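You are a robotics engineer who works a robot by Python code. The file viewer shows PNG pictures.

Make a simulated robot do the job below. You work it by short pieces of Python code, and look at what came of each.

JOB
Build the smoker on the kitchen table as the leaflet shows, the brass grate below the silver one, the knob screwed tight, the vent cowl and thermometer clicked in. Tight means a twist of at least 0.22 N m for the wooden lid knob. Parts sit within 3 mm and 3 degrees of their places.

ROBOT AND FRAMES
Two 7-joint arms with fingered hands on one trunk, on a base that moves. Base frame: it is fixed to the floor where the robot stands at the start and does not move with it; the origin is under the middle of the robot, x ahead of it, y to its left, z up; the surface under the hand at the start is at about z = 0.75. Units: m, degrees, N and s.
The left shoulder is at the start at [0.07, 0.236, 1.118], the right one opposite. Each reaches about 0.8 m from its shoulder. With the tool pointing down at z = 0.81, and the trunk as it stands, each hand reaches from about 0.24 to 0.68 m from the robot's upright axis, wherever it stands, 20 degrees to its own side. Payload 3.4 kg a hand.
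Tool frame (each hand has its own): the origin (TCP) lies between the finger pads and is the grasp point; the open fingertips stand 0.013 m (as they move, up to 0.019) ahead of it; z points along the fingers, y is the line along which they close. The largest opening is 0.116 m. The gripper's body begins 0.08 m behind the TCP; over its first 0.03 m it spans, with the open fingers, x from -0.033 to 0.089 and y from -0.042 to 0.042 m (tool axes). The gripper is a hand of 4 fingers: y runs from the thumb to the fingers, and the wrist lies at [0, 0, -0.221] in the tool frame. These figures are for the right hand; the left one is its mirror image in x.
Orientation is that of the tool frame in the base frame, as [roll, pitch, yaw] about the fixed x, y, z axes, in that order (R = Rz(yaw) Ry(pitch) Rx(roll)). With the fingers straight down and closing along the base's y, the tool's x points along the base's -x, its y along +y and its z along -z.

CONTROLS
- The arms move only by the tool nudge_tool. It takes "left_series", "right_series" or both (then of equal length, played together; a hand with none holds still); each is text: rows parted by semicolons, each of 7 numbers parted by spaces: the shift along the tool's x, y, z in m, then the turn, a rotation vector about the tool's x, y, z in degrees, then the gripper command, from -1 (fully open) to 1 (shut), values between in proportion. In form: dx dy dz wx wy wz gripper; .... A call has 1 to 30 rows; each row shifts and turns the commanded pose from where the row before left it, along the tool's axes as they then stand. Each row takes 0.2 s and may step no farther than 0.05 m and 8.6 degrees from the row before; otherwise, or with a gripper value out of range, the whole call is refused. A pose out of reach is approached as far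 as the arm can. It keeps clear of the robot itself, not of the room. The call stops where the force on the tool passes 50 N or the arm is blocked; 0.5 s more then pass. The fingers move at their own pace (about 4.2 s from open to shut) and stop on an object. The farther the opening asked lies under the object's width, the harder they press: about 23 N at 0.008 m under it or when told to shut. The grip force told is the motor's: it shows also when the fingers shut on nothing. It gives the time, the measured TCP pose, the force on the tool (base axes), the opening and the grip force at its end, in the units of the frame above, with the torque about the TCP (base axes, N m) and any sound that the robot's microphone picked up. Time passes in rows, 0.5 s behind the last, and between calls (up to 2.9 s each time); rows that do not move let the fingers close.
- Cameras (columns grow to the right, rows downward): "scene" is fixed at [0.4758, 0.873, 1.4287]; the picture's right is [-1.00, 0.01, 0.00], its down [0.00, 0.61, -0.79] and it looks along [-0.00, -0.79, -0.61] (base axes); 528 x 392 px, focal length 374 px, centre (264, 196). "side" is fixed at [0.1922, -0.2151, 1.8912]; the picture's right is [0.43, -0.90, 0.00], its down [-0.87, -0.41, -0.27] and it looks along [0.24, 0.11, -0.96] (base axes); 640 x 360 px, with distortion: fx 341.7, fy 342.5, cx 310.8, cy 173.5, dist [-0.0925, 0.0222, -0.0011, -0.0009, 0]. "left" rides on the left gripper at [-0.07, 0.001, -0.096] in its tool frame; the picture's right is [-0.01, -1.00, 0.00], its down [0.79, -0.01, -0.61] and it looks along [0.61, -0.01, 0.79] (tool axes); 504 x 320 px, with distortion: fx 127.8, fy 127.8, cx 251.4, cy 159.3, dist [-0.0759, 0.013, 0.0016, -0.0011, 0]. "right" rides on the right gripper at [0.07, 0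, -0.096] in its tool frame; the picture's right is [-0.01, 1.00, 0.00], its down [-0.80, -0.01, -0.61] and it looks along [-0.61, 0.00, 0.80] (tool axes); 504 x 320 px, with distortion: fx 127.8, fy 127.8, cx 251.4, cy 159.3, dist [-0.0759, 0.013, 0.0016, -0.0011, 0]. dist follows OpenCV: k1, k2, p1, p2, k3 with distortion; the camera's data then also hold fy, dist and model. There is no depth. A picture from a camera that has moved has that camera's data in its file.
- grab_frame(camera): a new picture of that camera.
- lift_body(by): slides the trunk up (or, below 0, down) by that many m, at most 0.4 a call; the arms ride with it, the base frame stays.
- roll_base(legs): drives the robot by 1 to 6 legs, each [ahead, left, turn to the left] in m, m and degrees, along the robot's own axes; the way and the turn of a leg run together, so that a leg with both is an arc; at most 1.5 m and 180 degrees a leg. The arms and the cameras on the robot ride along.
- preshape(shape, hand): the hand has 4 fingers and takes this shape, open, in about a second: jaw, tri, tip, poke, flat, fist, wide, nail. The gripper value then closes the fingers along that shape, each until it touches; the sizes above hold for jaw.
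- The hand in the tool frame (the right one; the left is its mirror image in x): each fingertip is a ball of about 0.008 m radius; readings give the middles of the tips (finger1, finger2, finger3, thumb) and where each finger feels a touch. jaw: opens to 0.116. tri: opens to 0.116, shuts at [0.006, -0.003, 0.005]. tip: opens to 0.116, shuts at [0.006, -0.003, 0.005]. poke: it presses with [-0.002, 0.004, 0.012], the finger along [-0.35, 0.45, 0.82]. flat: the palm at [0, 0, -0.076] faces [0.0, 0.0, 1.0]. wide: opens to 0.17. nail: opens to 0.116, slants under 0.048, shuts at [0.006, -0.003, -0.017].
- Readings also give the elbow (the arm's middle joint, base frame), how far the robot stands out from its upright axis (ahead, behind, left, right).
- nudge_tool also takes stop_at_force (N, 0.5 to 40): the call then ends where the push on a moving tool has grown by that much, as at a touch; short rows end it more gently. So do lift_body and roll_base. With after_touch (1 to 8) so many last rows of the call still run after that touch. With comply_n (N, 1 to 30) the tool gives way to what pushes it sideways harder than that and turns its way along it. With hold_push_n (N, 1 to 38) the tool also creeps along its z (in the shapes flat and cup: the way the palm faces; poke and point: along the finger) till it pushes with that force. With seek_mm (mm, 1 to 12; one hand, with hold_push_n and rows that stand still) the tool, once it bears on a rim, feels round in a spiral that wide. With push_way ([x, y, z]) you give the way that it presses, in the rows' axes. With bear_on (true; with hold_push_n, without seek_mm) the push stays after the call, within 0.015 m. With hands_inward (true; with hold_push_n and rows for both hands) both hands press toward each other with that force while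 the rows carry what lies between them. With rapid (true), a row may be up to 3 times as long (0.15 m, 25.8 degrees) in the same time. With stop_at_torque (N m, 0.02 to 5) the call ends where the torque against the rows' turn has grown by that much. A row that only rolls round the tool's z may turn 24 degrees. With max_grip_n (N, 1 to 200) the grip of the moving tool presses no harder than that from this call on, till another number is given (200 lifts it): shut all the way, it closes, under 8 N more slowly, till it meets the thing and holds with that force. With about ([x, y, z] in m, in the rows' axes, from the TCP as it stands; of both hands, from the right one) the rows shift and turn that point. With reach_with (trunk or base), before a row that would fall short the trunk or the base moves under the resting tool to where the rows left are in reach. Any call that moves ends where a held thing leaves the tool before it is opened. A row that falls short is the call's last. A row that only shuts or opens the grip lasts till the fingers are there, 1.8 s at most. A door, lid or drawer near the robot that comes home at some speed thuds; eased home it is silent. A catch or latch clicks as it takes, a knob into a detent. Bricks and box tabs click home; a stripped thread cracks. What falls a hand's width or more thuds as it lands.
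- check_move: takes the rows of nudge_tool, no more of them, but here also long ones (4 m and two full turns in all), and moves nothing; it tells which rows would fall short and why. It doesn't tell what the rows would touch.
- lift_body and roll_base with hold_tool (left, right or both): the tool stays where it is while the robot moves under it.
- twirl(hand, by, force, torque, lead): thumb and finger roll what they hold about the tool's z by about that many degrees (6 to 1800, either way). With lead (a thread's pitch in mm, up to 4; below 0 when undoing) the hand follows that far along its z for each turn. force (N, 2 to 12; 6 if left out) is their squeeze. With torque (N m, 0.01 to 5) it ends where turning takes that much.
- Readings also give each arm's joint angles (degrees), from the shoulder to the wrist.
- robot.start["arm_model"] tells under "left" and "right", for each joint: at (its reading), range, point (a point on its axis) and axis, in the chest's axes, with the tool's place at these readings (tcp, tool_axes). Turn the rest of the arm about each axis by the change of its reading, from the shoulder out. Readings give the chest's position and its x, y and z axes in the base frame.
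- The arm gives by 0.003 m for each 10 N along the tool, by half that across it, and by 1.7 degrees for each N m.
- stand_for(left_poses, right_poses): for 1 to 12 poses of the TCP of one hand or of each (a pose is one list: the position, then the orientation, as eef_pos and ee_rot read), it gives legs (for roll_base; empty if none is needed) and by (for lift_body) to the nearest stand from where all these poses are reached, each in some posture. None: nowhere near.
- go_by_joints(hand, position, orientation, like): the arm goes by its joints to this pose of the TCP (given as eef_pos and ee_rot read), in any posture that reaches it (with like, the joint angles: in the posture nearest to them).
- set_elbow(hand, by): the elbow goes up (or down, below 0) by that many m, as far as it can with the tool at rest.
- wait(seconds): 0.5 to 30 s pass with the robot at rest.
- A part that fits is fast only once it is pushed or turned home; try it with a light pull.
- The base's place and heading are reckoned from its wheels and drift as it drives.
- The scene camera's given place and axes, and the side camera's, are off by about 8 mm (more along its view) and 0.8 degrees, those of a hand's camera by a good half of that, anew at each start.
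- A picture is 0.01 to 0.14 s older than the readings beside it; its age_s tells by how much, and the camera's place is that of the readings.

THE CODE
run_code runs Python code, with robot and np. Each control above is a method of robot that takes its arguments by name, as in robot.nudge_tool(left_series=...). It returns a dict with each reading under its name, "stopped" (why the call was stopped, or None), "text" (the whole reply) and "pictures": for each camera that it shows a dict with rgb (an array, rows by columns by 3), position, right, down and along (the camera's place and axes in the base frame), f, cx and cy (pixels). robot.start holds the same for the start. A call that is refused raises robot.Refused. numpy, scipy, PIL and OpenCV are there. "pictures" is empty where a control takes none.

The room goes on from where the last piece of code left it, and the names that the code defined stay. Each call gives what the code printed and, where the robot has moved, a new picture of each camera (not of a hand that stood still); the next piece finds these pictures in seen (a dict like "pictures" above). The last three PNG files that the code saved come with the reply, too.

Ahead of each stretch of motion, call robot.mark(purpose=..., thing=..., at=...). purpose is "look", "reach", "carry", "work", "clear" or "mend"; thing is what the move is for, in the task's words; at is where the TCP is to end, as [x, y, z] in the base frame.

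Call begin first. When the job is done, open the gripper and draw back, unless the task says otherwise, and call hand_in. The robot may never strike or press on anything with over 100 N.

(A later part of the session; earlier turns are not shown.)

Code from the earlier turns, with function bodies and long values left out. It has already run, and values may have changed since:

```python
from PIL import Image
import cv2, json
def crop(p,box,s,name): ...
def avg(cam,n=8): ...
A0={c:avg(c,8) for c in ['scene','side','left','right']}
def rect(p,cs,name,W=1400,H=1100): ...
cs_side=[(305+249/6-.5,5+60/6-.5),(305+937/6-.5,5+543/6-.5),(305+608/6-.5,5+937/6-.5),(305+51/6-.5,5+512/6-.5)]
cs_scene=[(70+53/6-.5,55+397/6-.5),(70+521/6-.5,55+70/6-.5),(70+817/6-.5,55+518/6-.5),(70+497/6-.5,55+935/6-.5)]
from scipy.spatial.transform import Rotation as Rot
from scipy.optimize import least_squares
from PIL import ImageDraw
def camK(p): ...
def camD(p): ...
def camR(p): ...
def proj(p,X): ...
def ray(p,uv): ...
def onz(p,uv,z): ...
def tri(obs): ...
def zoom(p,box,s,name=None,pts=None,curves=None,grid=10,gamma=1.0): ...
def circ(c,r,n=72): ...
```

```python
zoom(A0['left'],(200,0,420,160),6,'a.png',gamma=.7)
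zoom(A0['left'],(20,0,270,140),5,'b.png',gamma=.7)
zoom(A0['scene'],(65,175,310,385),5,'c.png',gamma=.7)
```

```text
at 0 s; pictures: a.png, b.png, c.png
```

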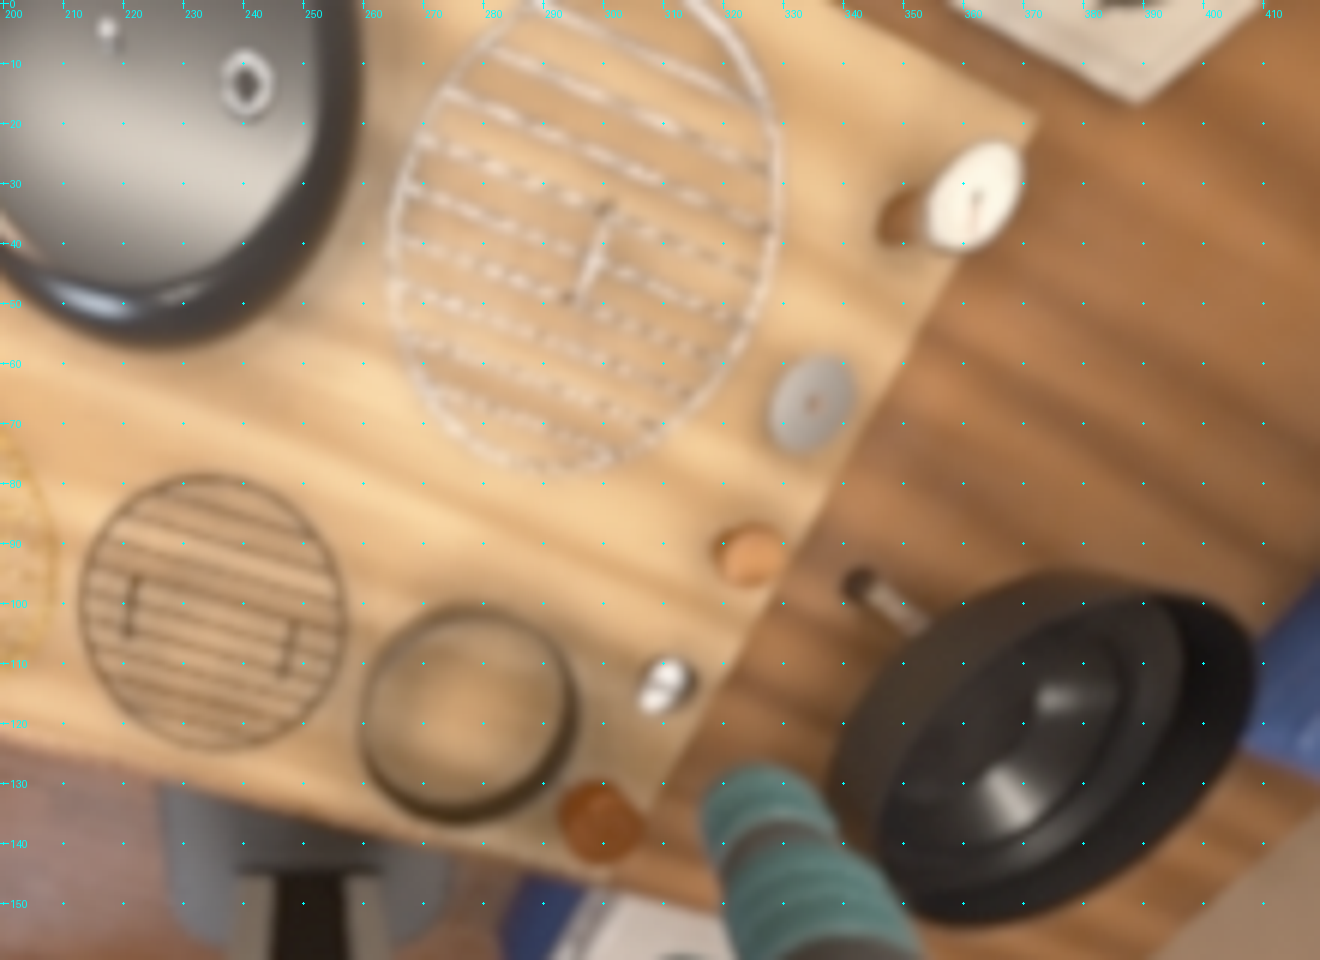

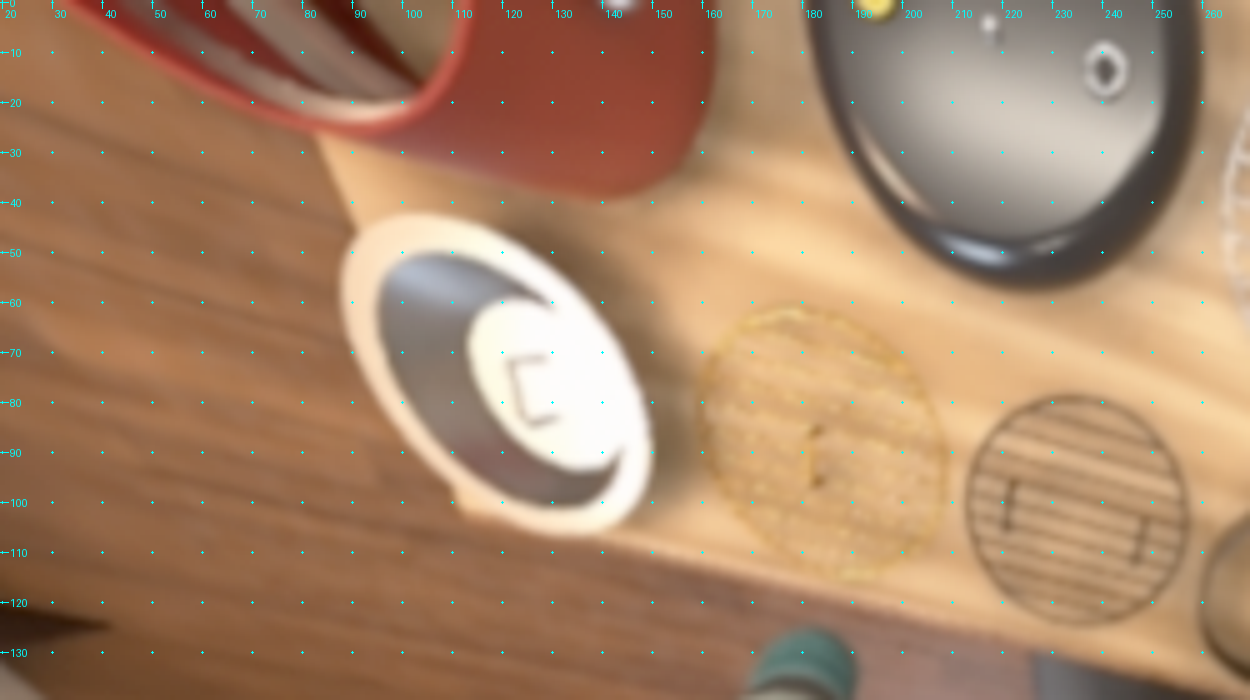

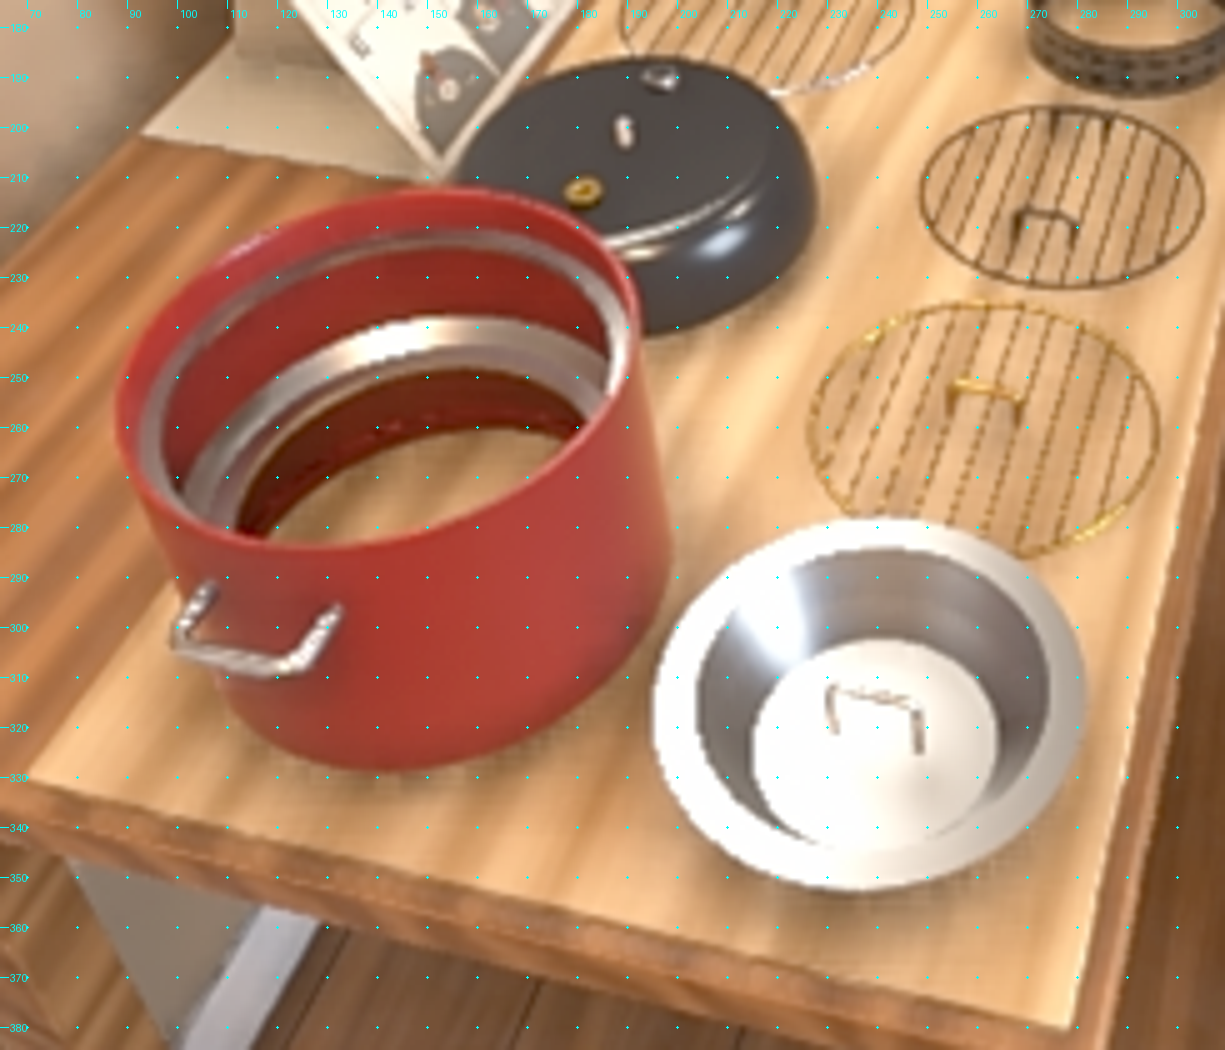

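```python
for c in A0: A0[c]['cam']=c
OFF={c:np.zeros(6) for c in A0}
def cor(p,off=None):
    o=OFF[p['cam']] if off is None else off
    R=camR(p); q=dict(p); q['position']=np.array(p['position'])+R.T@o[:3]
    R2=Rot.from_rotvec(o[3:]).as_matrix().T@R
    q['right'],q['down'],q['along']=R2; return q
PO=[]
def addp(name,**kw):
    for c,uv in kw.items(): PO.append((A0[c],name,np.array(uv,float),0.5))
addp('bnr',scene=(324.3,159.5),side=(314.7,253.3),right=(308.5,27.2))
addp('bfr',side=(393.8,157.2),right=(262.5,150.5),left=(372.5,18.7))
addp('bnl',scene=(278.3,380.3),left=(112,102.7))
addp('dial',scene=(213.7,139),side=(379.3,155.2),right=(276.4,149.7),left=(362.3,32))
addp('washer',scene=(236.9,152.4),side=(363,175.9),right=(282.3,127.9),left=(335,66.8))
addp('knob',scene=(258.2,149.3),side=(350,191.4),right=(292,111),left=(325,92.5))
addp('cup',scene=(309.5,155.7),side=(315.5,232.7),right=(317.6,51.8),left=(300.3,136.8))
addp('leafbr',scene=(205.8,140),side=(406,160.3),right=(252.6,151.2),left=(389,17))
addp('leaftl',scene=cs_scene[0],side=cs_side[0]); addp('leaftr',scene=cs_scene[1],side=cs_side[1],right=(235+82/9-.5,140+762/9-.5))
addp('leafbl',scene=cs_scene[3],side=cs_side[3])
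addp('stud',scene=(189.2,198.6),left=(217.3,4.2))
addp('vent',scene=(196.6,190),left=(240.6,13.4))
addp('foot1',scene=(262.7,145),left=(342.5,96.7))
addp('foot2',scene=(307,139),side=(364.6,262))
addp('panh1',scene=(230.8,312),left=(121.3,71.3)); addp('panh2',scene=(248,315.5),left=(125.7,84.7))
addp('bgh1',scene=(267.8,216.8),left=(222.3,95.5),side=(255.2,156.3)); addp('bgh2',scene=(279.3,218.3),left=(220.8,105.8),side=(249,163.3))
addp('bgh3',side=(275.5,173.5),left=(248.6,103),right=(363.8,98.7)); addp('bgh4',side=(269,180.3),left=(246.7,112.5),right=(369,90))
CO=[]  # circle obs (pic,name,uvs,sigma)
CI={}
PT={}
def circres(q,c,uvs):
    C=proj(q,circ(c[:3],c[3],180)); d=np.linalg.norm(uvs[:,None]-C[None],axis=2); i=d.argmin(1)
    t=C[(i+1)%180]-C[i-1]; t/=np.linalg.norm(t,axis=1)[:,None]; e=uvs-C[i]
    return e[:,0]*t[:,1]-e[:,1]*t[:,0]
KO=[] # known points (pic,X,uv,sigma)
ZP={} # z priors
def BA(verbose=True):
    cams=list(OFF); names=sorted({o[1] for o in PO}); cn=sorted({o[1] for o in CO})
    for n in names:
        if n not in PT: PT[n]=tri([(cor(o[0]),o[2]) for o in PO if o[1]==n])[0]
    x0=np.concatenate([OFF[c] for c in cams]+[PT[n] for n in names]+[CI[n] for n in cn])
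    def un(x):
        return {c:x[6*i:6*i+6] for i,c in enumerate(cams)},{n:x[24+3*i:27+3*i] for i,n in enumerate(names)},{n:x[24+3*len(names)+4*i:28+3*len(names)+4*i] for i,n in enumerate(cn)}
    def f(x):
        o,pt,ci=un(x); r=[]; cache={}
        def C(p):
            if id(p) not in cache: cache[id(p)]=cor(p,o[p['cam']])
            return cache[id(p)]
        for c in cams:
            k=1 if c in('scene','side') else .55
            r.append(o[c]/(k*np.array([.005,.005,.008,.008,.008,.008])))
        for p,n,uv,s in PO: r.append((proj(C(p),pt[n])[0]-uv)/s)
        for p,X,uv,s in KO: r.append((proj(C(p),X)[0]-uv)/s)
        for p,n,uvs,s in CO: r.append(circres(C(p),ci[n],uvs)/s)
        for n,(z,s) in ZP.items(): r.append([((pt[n] if n in pt else ci[n])[2]-z)/s])
        return np.concatenate(r)
    s=least_squares(f,x0,loss='soft_l1',x_scale=0.001,max_nfev=30)
    o,pt,ci=un(s.x); OFF.update(o); PT.update(pt); CI.update(ci)
    if verbose:
        print('rms',np.sqrt(np.mean(s.fun**2)))
        for c in cams: print(c,OFF[c][:3]*1000,np.degrees(OFF[c][3:]))
        for n in names: print(n,PT[n],[np.round(proj(cor(p),PT[n])[0]-uv,1).tolist() for p,m,uv,_ in PO if m==n])
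        for n in cn: print(n,CI[n],[round(float(np.sqrt(np.mean(circres(cor(p),CI[n],u)**2))),2) for p,m,u,_ in CO if m==n])
BA()
```

```text
rms 0.5916140773093477
scene [ 2.1268 -0.4344 -1.5432] [0.0147 0.7144 0.3852]
side [ 1.1851 -0.8751 10.5995] [-0.1077  0.4346  0.0515]
left [-2.6174  2.4871 -1.1498] [-0.176  -0.0693 -0.0683]
right [-2.4181  0.4006 10.2532] [-0.1256 -0.1293 -0.0279]
bfr [ 0.661  -0.3305  0.7433] [[0.2, -0.3], [0.0, -0.0], [-0.1, 0.1]]
bgh1 [0.4488 0.1046 0.7699] [[-0.6, 0.1], [-0.0, 0.7], [0.0, 0.1]]
bgh2 [0.4171 0.1126 0.7713] [[-0.3, 0.0], [0.2, 0.1], [-0.2, 0.1]]
bgh3 [0.4249 0.0156 0.7716] [[-0.2, -0.4], [0.0, 0.7], [-0.5, 0.1]]
bgh4 [0.3946 0.0229 0.7707] [[0.3, -0.2], [-0.1, -0.2], [0.1, -0.5]]
bnl [0.439  0.5368 0.7482] [[0.3, -0.0], [-0.1, -1.5]]
bnr [ 0.243  -0.2166  0.75  ] [[0.4, 0.1], [0.3, -0.1], [0.1, 0.1]]
cup [ 0.3011 -0.1905  0.7815] [[-0.2, 0.1], [-0.1, -0.1], [-0.2, 0.0], [-0.1, 0.9]]
dial [ 0.6232 -0.279   0.7985] [[0.3, -0.0], [0.5, 0.0], [0.1, 0.4], [-0.3, -0.1]]
foot1 [ 0.4544 -0.326   0.7464] [[-0.2, 0.0], [0.0, 0.2]]
foot2 [ 0.2857 -0.3752  0.7429] [[-0.0, -0.0], [-0.0, 0.0]]
knob [ 0.4709 -0.2369  0.7807] [[-0.1, -0.0], [-0.2, 0.1], [0.0, -0.1], [0.2, -0.1]]
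leafbl [0.7771 0.0385 0.7426] [[0.0, 0.0], [0.0, -0.1]]
leafbr [ 0.6658 -0.3748  0.742 ] [[0.3, 0.0], [0.0, 0.6], [0.2, 0.1], [-0.0, -0.3]]
leaftl [ 0.9257 -0.002   1.0055] [[-0.1, -0.1], [-0.0, 0.2]]
leaftr [ 0.8148 -0.4136  1.0063] [[-0.0, -0.1], [-0.3, -0.1], [-0.4, -0.1]]
panh1 [0.5314 0.4127 0.7812] [[-0.3, 0.0], [0.0, 0.4]]
panh2 [0.4955 0.4202 0.7793] [[0.1, -0.0], [-0.0, -0.2]]
stud [0.656  0.0839 0.819 ] [[0.1, 0.0], [-0.0, -0.0]]
vent [0.6434 0.033  0.8096] [[0.1, 0.0], [-0.0, -0.1]]
washer [ 0.5449 -0.2571  0.7575] [[0.0, -0.1], [-0.0, 0.3], [0.1, -0.0], [-0.0, -0.3]]
at 0 s; pictures: none, as the robot has not moved
```

```python
def pose(r,h):
    return np.array(r[h+'_eef_pos'],float),Rot.from_euler('xyz',r[h+'_ee_rot'],degrees=True).as_matrix()
def tips(r,h):
    p,R=pose(r,h); return p+np.array(r[h+'_fingertips'])@R.T
def ball(q,c,r=0.008,n=24):
    d=c-q['position']; D=np.linalg.norm(d); d/=D; a=np.cross(d,[0.3,0.5,.8]); a/=np.linalg.norm(a); b=np.cross(d,a)
    t=np.linspace(0,2*np.pi,n,endpoint=False); rr=r*D/np.sqrt(D*D-r*r)
    return c+rr*(np.outer(np.cos(t),a)+np.outer(np.sin(t),b))
S=robot.start
T=np.r_[tips(S,'left'),tips(S,'right')]
def sheet(ims,name,cols=2):
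    w=max(i.width for i in ims);h=max(i.height for i in ims); rows=-(-len(ims)//cols)
    o=Image.new('RGB',(w*cols,h*rows))
    for k,i in enumerate(ims): o.paste(i,(w*(k%cols),h*(k//cols)))
    o.save(name)
q=cor(A0['side']); i1=zoom(q,(235,95,315,150),9,curves=[ball(q,t) for t in T]); i2=zoom(q,(365,175,445,230),9,curves=[ball(q,t) for t in T])
q=cor(A0['scene']); i3=zoom(q,(225,45,305,100),9,curves=[ball(q,t) for t in T])
sheet([i1,i2,i3],'a.png')
q=cor(A0['left']); i1=zoom(q,(145,110,365,210),6,curves=[ball(q,t) for t in T])
q=cor(A0['right']); i2=zoom(q,(145,110,365,210),6,curves=[ball(q,t) for t in T[4:]])
sheet([i1,i2],'b.png',1)
q=cor(A0['left']); i1=zoom(q,(430,170,504,240),8,'c.png',curves=[ball(q,t) for t in T])
```

```text
at 0 s; pictures: a.png, b.png, c.png
```

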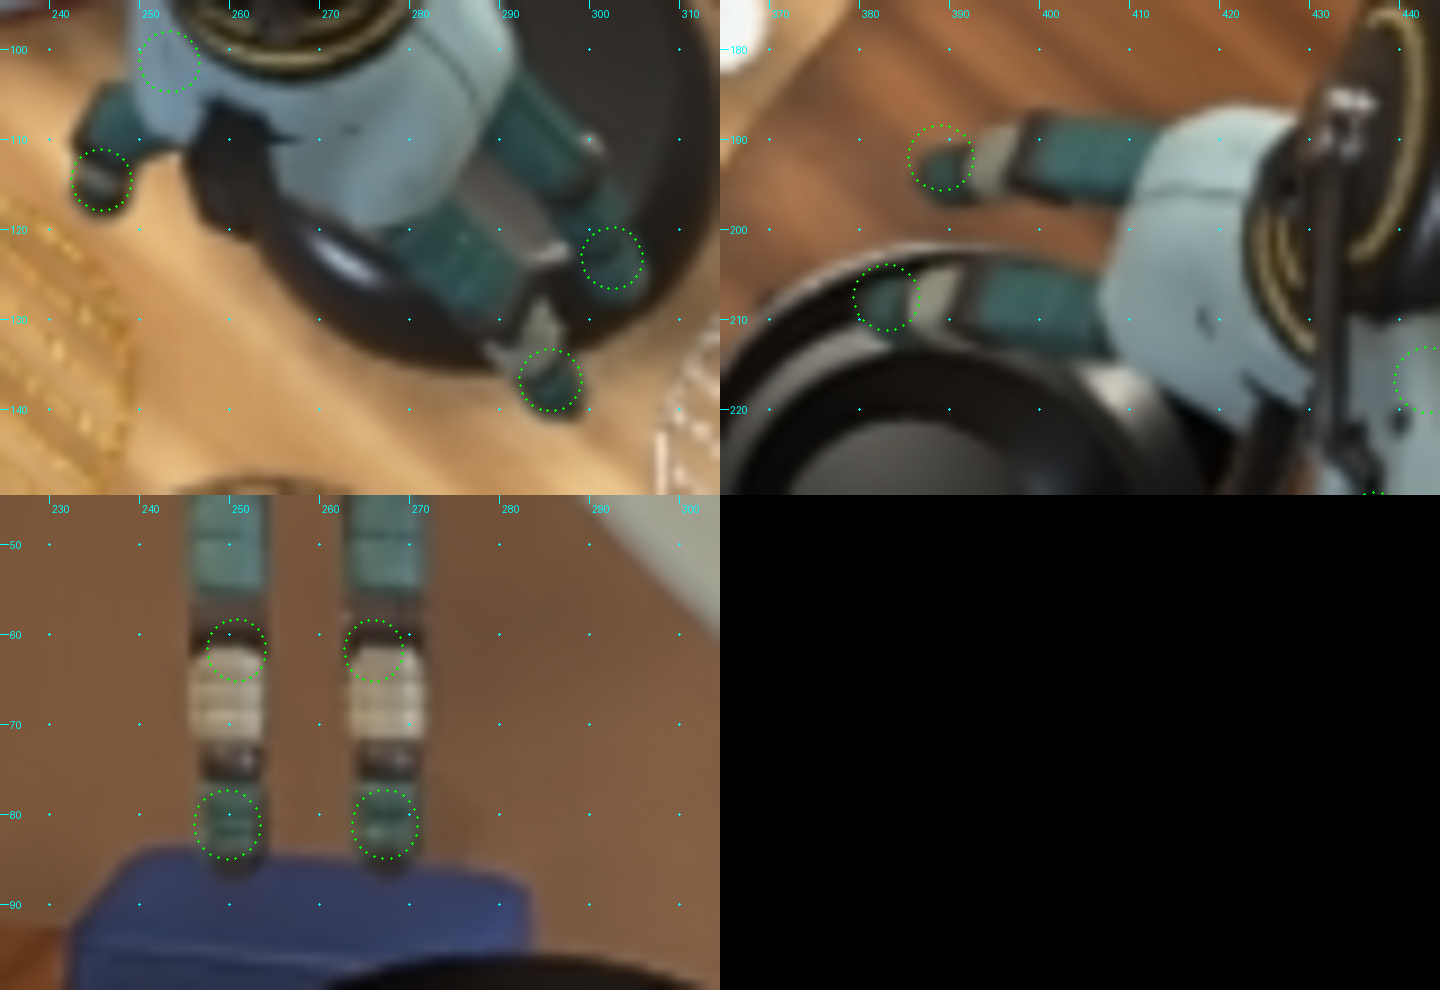

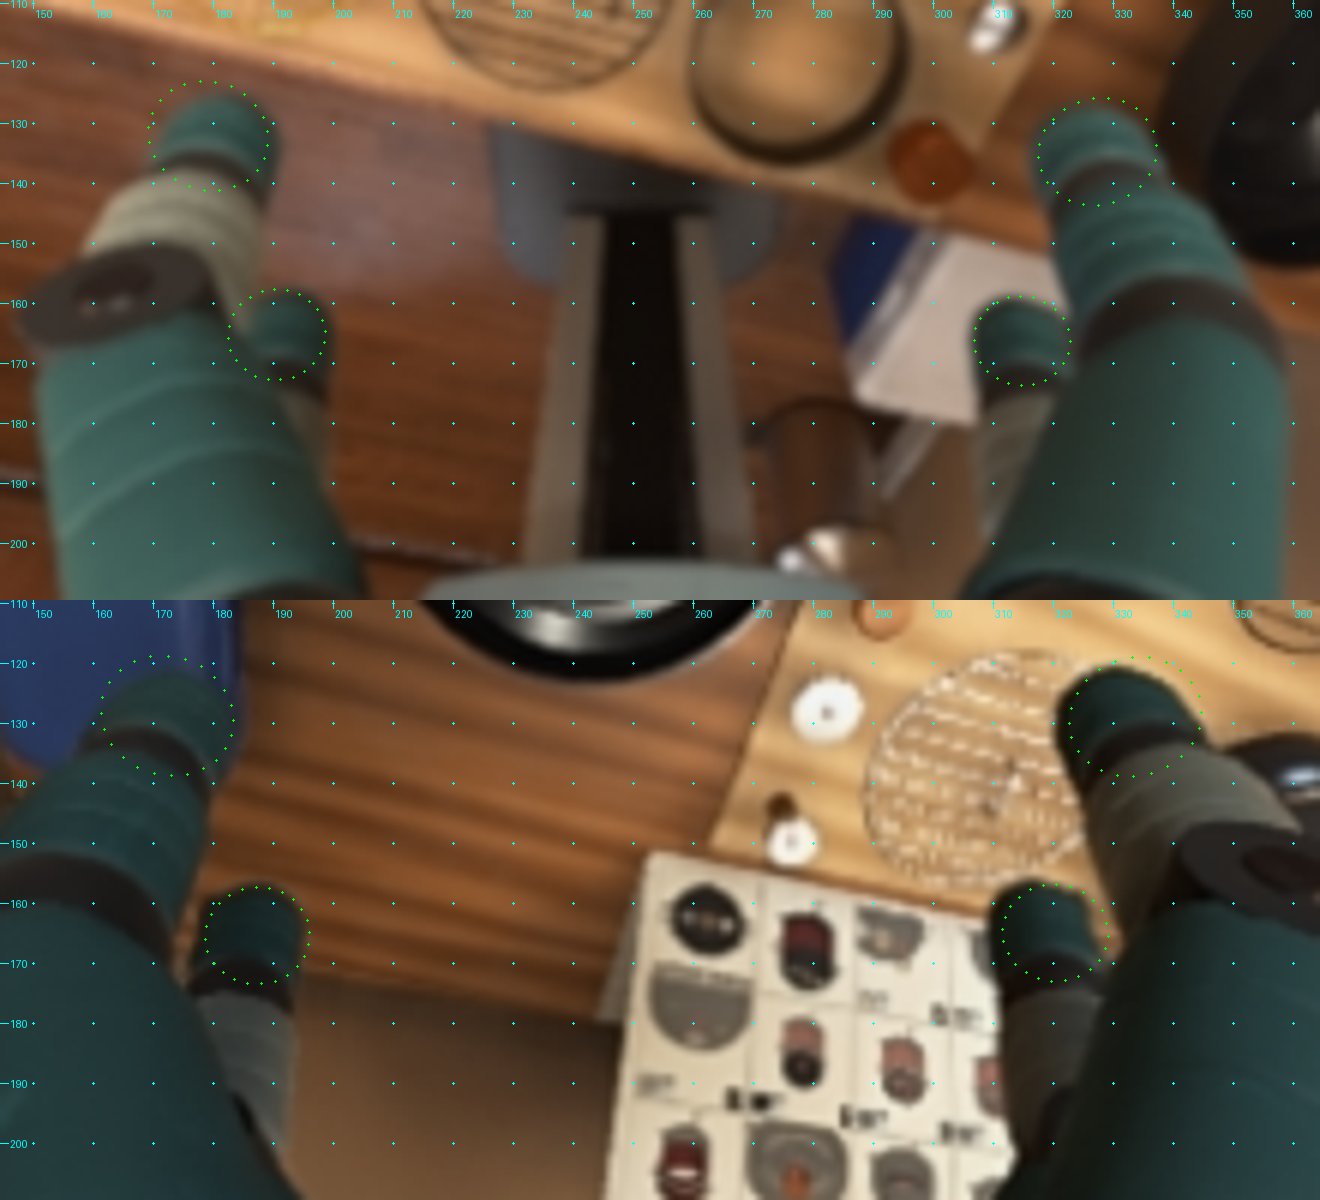

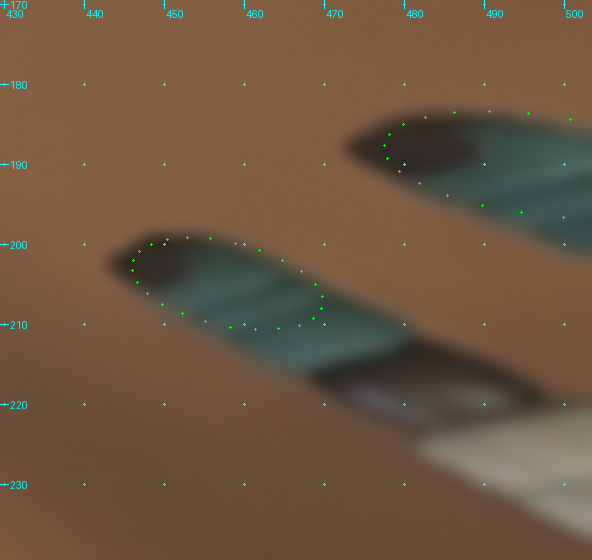

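```python
def addk(p,T,uvs,s):
    q=cor(p); U=proj(q,T)
    for uv in uvs:
        i=np.linalg.norm(U-uv,axis=1).argmin(); KO.append((p,T[i],np.array(uv,float),s))
KO.clear()
addk(A0['side'],T,[(389.2,193.3),(383.3,208.8),(295.8,137.5),(302.7,124.3),(245.8,115)],0.8)
addk(A0['scene'],T[4:],[(250.2,82.3),(267.6,82.3)],0.8)
addk(A0['left'],T[:4],[(180.5,133.5),(191.8,165),(326.3,135.5),(314.3,166.5)],1.5)
addk(A0['right'],T[4:],[(172.5,130.5),(186,164.5),(331.3,130),(318.3,164)],1.5)
def addc(name,init,s=0.5,**kw):
    CI[name]=np.array(init,float)
    for c,u in kw.items(): CO.append((A0[c],name,np.array(u,float),s))
def Z(box0,s,l): return [(box0[0]+x/s-.5,box0[1]+y/s-.5) for x,y in l]
sA=lambda l:Z((180,85),7,l); dA=lambda l:Z((230,110),6,l); rA=lambda l:Z((195,20),6,l); lA=lambda l:Z((200,0),6,l); lB=lambda l:Z((20,0),5,l); sB=lambda l:Z((65,175),5,l)
CO.clear()
addc('bowl',[.38,-.41,.85,.095],scene=sA([(524,157),(908,160),(715,77),(715,236),(600,93),(830,96)]),side=dA([(778,748),(960,553),(985,959),(830,615),(850,905),(1110,912)]),right=rA([(52,360),(522,370),(285,104),(290,625),(120,180),(450,180),(120,545),(455,545)]),left=lA([(1255,690),(975,926),(1170,595),(1150,858)]))
addc('blk',[.42,.06,.75,.08],scene=sA([(484,900),(880,908),(680,779),(680,1031)]),side=dA([(63,365),(339,355),(205,229),(198,495)]),right=rA([(1130,319),(1202,400),(932,510),(1005,591)]),left=lA([(83,605),(345,622),(207,477),(220,749)]))
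addc('ringtop',[.37,-.09,.78,.067],scene=sA([(632,612),(938,618),(785,533),(785,698)]),side=dA([(281,552),(528,545),(405,426),(400,671)]),right=rA([(940,211),(1020,300),(850,494),(765,410)]),left=lA([(579,712),(462,825),(360,720)]))
addc('ringbot',[.37,-.09,.75,.067],scene=sA([(785,766),(785,596),(660,730),(900,730)]),right=rA([(735,385),(780,272)]),left=lA([(470,602)]))
addc('silver',[.6,-.15,.75,.09],scene=sA([(65,655),(473,640),(290,534),(280,760)]),side=dA([(470,230),(789,225),(635,77),(625,381)]),left=lA([(393,270),(778,170),(560,470),(700,405),(450,80)]),right=rA([(567,730),(720,594)]))
addc('brass',[.48,.23,.75,.085],scene=sB([(812,435),(1158,435),(985,303),(1050,548)]),left=lB([(698,410),(948,480),(795,310),(855,578)]),side=Z((160,20),4,[(168,485),(359,465),(275,384),(250,567)]))
addc('pan',[.51,.41,.79,.08],scene=sB([(652,715),(1088,695),(880,516),(860,890)]),left=lB([(340,295),(420,213),(652,460),(570,535)]),side=Z((160,20),4,[(110,424),(201,345),(170,402)]))
addc('panfloor',[.51,.41,.75,.05],scene=sB([(752,750),(999,738),(880,639),(800,835)]),left=lB([(468,345),(510,299),(585,471),(505,425)]))
addc('barrel',[.7,.34,.89,.095],scene=sB([(115,415),(642,325),(440,185),(320,550),(200,270),(550,478)]),left=lB([(360,137),(474,20),(200,78)]),side=Z((160,20),4,[(270,28),(155,140),(190,62),(350,52)]))
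addc('barrelbot',[.7,.34,.75,.095],scene=sB([(390,772),(672,560),(550,722),(260,735)]),left=lB([(610,200),(715,90),(685,165)]))
addc('lidbot',[.65,.08,.75,.095],scene=sB([(818,205),(660,334),(760,292)]),left=lB([(1030,291),(1203,60),(810,40),(1140,230),(900,222)]),side=Z((160,20),4,[(623,355),(510,464),(520,252),(595,285),(595,425)]))
BA()
```

```text
rms 5.127310015283581
scene [ 0.0527 -1.4366  2.1031] [0.2283 0.8486 0.5358]
side [ 2.1194 -5.3101 11.6915] [-0.2943  0.327   0.0878]
left [-2.8006  2.0094 -3.2256] [-0.4239 -0.0751  0.1062]
right [-1.8024  0.3254  8.2105] [-0.2804  0.0918 -0.0378]
bfr [ 0.6584 -0.3281  0.7497] [[0.3, -0.5], [-0.0, -0.0], [-0.1, 0.2]]
bgh1 [0.4482 0.1038 0.7756] [[-0.4, 0.1], [-0.1, 1.1], [0.2, 0.0]]
bgh2 [0.4171 0.1119 0.7767] [[-0.2, 0.1], [0.1, 0.4], [0.0, -0.1]]
bgh3 [0.4236 0.0155 0.7772] [[-0.2, -0.3], [-0.0, 1.3], [-0.5, 0.2]]
bgh4 [0.3942 0.0232 0.7755] [[0.4, -0.2], [-0.2, 0.1], [-0.0, -0.2]]
bnl [0.4405 0.5329 0.7522] [[0.3, -0.0], [-0.1, -1.5]]
bnr [ 0.2433 -0.2159  0.756 ] [[0.3, 0.1], [0.6, -0.0], [0.2, 0.1]]
cup [ 0.3009 -0.1897  0.7872] [[-0.2, 0.2], [0.1, -0.0], [-0.0, 0.1], [-0.0, 1.1]]
dial [ 0.621  -0.277   0.8052] [[0.3, 0.2], [0.5, -0.1], [0.2, 0.6], [-0.1, 0.1]]
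foot1 [ 0.4536 -0.3228  0.7544] [[-0.4, 0.1], [0.0, 0.3]]
foot2 [ 0.2852 -0.3725  0.7505] [[-0.0, -0.0], [-0.0, 0.0]]
knob [ 0.4698 -0.2356  0.787 ] [[-0.2, 0.2], [-0.1, 0.1], [0.1, 0.1], [0.2, 0.2]]
leafbl [0.7739 0.0381 0.7497] [[0.2, 0.1], [0.1, -0.3]]
leafbr [ 0.6625 -0.3716  0.7498] [[0.3, 0.2], [-0.0, 0.5], [0.3, 0.1], [0.2, -0.2]]
leaftl [ 0.9215 -0.0023  1.0105] [[0.0, 0.0], [0.0, -0.0]]
leaftr [ 0.8101 -0.4106  1.0122] [[0.0, 0.1], [-0.2, -0.0], [-0.4, 0.2]]
panh1 [0.532  0.4091 0.7852] [[-0.3, 0.0], [0.0, 0.5]]
panh2 [0.4963 0.4168 0.7834] [[0.1, -0.0], [-0.0, -0.1]]
stud [0.6547 0.0822 0.8243] [[0.0, 0.0], [-0.0, -0.0]]
vent [0.642  0.0319 0.8154] [[0.1, 0.0], [-0.0, -0.1]]
washer [ 0.5431 -0.2554  0.7644] [[-0.0, 0.1], [0.0, 0.2], [0.1, 0.1], [0.0, -0.0]]
barrel [0.7083 0.3261 0.897  0.1012] [0.54, 0.87, 0.67]
barrelbot [0.709  0.326  0.7612 0.1013] [0.23, 0.39]
blk [0.4209 0.0637 0.7564 0.0786] [0.23, 0.19, 0.21, 0.16]
bowl [ 0.3819 -0.3996  0.8703  0.0986] [0.16, 0.28, 0.44, 0.54]
brass [0.4665 0.237  0.7567 0.0847] [0.34, 0.28, 0.33]
lidbot [0.6587 0.0858 0.7647 0.1011] [0.49, 0.83, 0.57]
pan [0.5146 0.4137 0.7921 0.0868] [0.15, 0.28, 0.51]
panfloor [0.5142 0.4147 0.7563 0.0506] [0.06, 0.17]
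ringbot [ 0.3696 -0.0915  0.7549  0.066 ] [0.16, 0.07, 0.2]
ringtop [ 0.3687 -0.0909  0.7898  0.0662] [0.36, 0.29, 0.2, 0.42]
silver [ 0.5987 -0.125   0.7559  0.0929] [0.17, 0.19, 0.27, 0.14]
at 0 s; pictures: none, as the robot has not moved
```

```python
for p,X,uv,s in KO: print(p['cam'],X,uv,proj(cor(p),X)[0]-uv)
```

```text
side [ 0.4182 -0.3104  1.1368] [389.2 193.3] [ 0.2202 -0.3987]
side [ 0.3799 -0.3111  1.1368] [383.3 208.8] [ 0.0724 -0.3376]
side [ 0.4499 -0.0628  1.1311] [295.8 137.5] [ 0.062  -0.0352]
side [ 0.4876 -0.0627  1.1314] [302.7 124.3] [ 0.0212 -0.4174]
side [0.4503 0.0701 1.1317] [245.8 115. ] [0.0931 0.1866]
scene [ 0.4182 -0.3104  1.1368] [250.2  82.3] [ 23.9036 -47.7191]
scene [ 0.4182 -0.3104  1.1368] [267.6  82.3] [  6.5036 -47.7191]
left [0.4887 0.0698 1.1317] [180.5 133.5] [ 0.3365 -0.5992]
left [0.4503 0.0701 1.1317] [191.8 165. ] [0.1032 0.2808]
left [ 0.4876 -0.0627  1.1314] [326.3 135.5] [-0.2263 -0.5203]
left [ 0.4499 -0.0628  1.1311] [314.3 166.5] [-0.3484 -0.6233]
right [ 0.3785 -0.4425  1.1369] [172.5 130.5] [ 0.3382 -1.3102]
right [ 0.4176 -0.4423  1.1366] [186.  164.5] [1.4494 0.5785]
right [ 0.3799 -0.3111  1.1368] [331.3 130. ] [-0.6905 -0.527 ]
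right [ 0.4182 -0.3104  1.1368] [318.3 164. ] [-0.322  0.603]
at 0 s; pictures: none, as the robot has not moved
```

```python
KO[:]=[k for k in KO if k[0]['cam']!='scene']
addk(A0['scene'],T[:4],[(250.2,82.3),(267.6,82.3)],0.8)
BA()
cv=[circ(c[:3],c[3]) for c in CI.values()]
zoom(cor(A0['scene']),(70,85,335,365),4.5,'a.png',curves=cv,gamma=.7,grid=0)
zoom(cor(A0['right']),(195,25,295,135),10,'b.png',curves=cv,gamma=.5)
zoom(cor(A0['right']),(340,90,504,210),8,'c.png',curves=cv,gamma=.7)
```

```text
rms 0.6878502723760831
scene [-0.6867 -1.8113  1.9792] [0.1435 0.8491 0.372 ]
side [ 2.3014 -4.6451 11.9701] [-0.2391  0.3169  0.029 ]
left [-2.8314  1.909  -2.8027] [-0.3227 -0.0791  0.    ]
right [-1.8091  0.2369  8.9556] [-0.3163  0.0951 -0.0559]
bfr [ 0.6598 -0.3279  0.7482] [[0.3, -0.5], [0.0, -0.0], [-0.1, 0.2]]
bgh1 [0.4487 0.1043 0.7746] [[-0.4, 0.1], [-0.1, 1.1], [0.2, 0.0]]
bgh2 [0.4176 0.1123 0.7758] [[-0.2, 0.1], [0.1, 0.3], [0.0, -0.1]]
bgh3 [0.4243 0.0159 0.776 ] [[-0.2, -0.3], [-0.0, 1.2], [-0.5, 0.1]]
bgh4 [0.3947 0.0235 0.7744] [[0.4, -0.2], [-0.2, 0.1], [-0.0, -0.2]]
bnl [0.4403 0.5337 0.752 ] [[0.3, -0.0], [-0.1, -1.5]]
bnr [ 0.244  -0.2159  0.755 ] [[0.4, 0.1], [0.6, -0.0], [0.2, 0.1]]
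cup [ 0.3016 -0.1896  0.7861] [[-0.1, 0.2], [0.1, -0.1], [-0.0, 0.1], [0.0, 1.2]]
dial [ 0.6223 -0.2769  0.8034] [[0.3, 0.1], [0.6, -0.1], [0.1, 0.5], [-0.2, 0.1]]
foot1 [ 0.4547 -0.3229  0.7526] [[-0.3, 0.1], [0.0, 0.3]]
foot2 [ 0.2862 -0.3727  0.749 ] [[0.0, 0.0], [0.0, -0.0]]
knob [ 0.4707 -0.2354  0.7854] [[-0.1, 0.1], [-0.1, 0.1], [0.1, 0.1], [0.2, 0.1]]
leafbl [0.7748 0.039  0.7478] [[0.2, 0.1], [0.1, -0.2]]
leafbr [ 0.6642 -0.3717  0.7477] [[0.3, 0.1], [0.0, 0.5], [0.3, 0.1], [0.1, -0.2]]
leaftl [ 0.923  -0.0012  1.0086] [[-0.1, -0.0], [-0.0, 0.1]]
leaftr [ 0.8124 -0.4105  1.0101] [[0.0, -0.0], [-0.2, -0.1], [-0.3, -0.0]]
panh1 [0.5321 0.4101 0.7848] [[-0.3, 0.0], [0.0, 0.5]]
panh2 [0.4964 0.4177 0.783 ] [[0.1, -0.0], [-0.0, -0.2]]
stud [0.6555 0.0831 0.823 ] [[0.0, 0.0], [-0.0, -0.0]]
vent [0.6429 0.0326 0.8138] [[0.1, 0.0], [-0.0, -0.1]]
washer [ 0.5442 -0.2552  0.7627] [[0.0, 0.0], [0.1, 0.2], [0.1, 0.1], [-0.0, -0.1]]
barrel [0.7085 0.3274 0.8963 0.1012] [0.47, 0.8, 0.65]
barrelbot [0.7093 0.3273 0.7604 0.1013] [0.23, 0.39]
blk [0.4214 0.0641 0.7553 0.0787] [0.23, 0.18, 0.22, 0.16]
bowl [ 0.3829 -0.3998  0.8686  0.0988] [0.2, 0.28, 0.46, 0.57]
brass [0.4668 0.2376 0.756  0.0848] [0.38, 0.29, 0.33]
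lidbot [0.6595 0.0868 0.7636 0.1013] [0.48, 0.83, 0.55]
pan [0.5147 0.4145 0.7917 0.0868] [0.14, 0.31, 0.53]
panfloor [0.5142 0.4157 0.7559 0.0506] [0.06, 0.17]
ringbot [ 0.3704 -0.0914  0.7537  0.0659] [0.18, 0.09, 0.21]
ringtop [ 0.3694 -0.0906  0.7887  0.0663] [0.34, 0.3, 0.19, 0.42]
silver [ 0.5998 -0.1245  0.7543  0.093 ] [0.23, 0.2, 0.28, 0.15]
at 0 s; pictures: a.png, b.png, c.png
```

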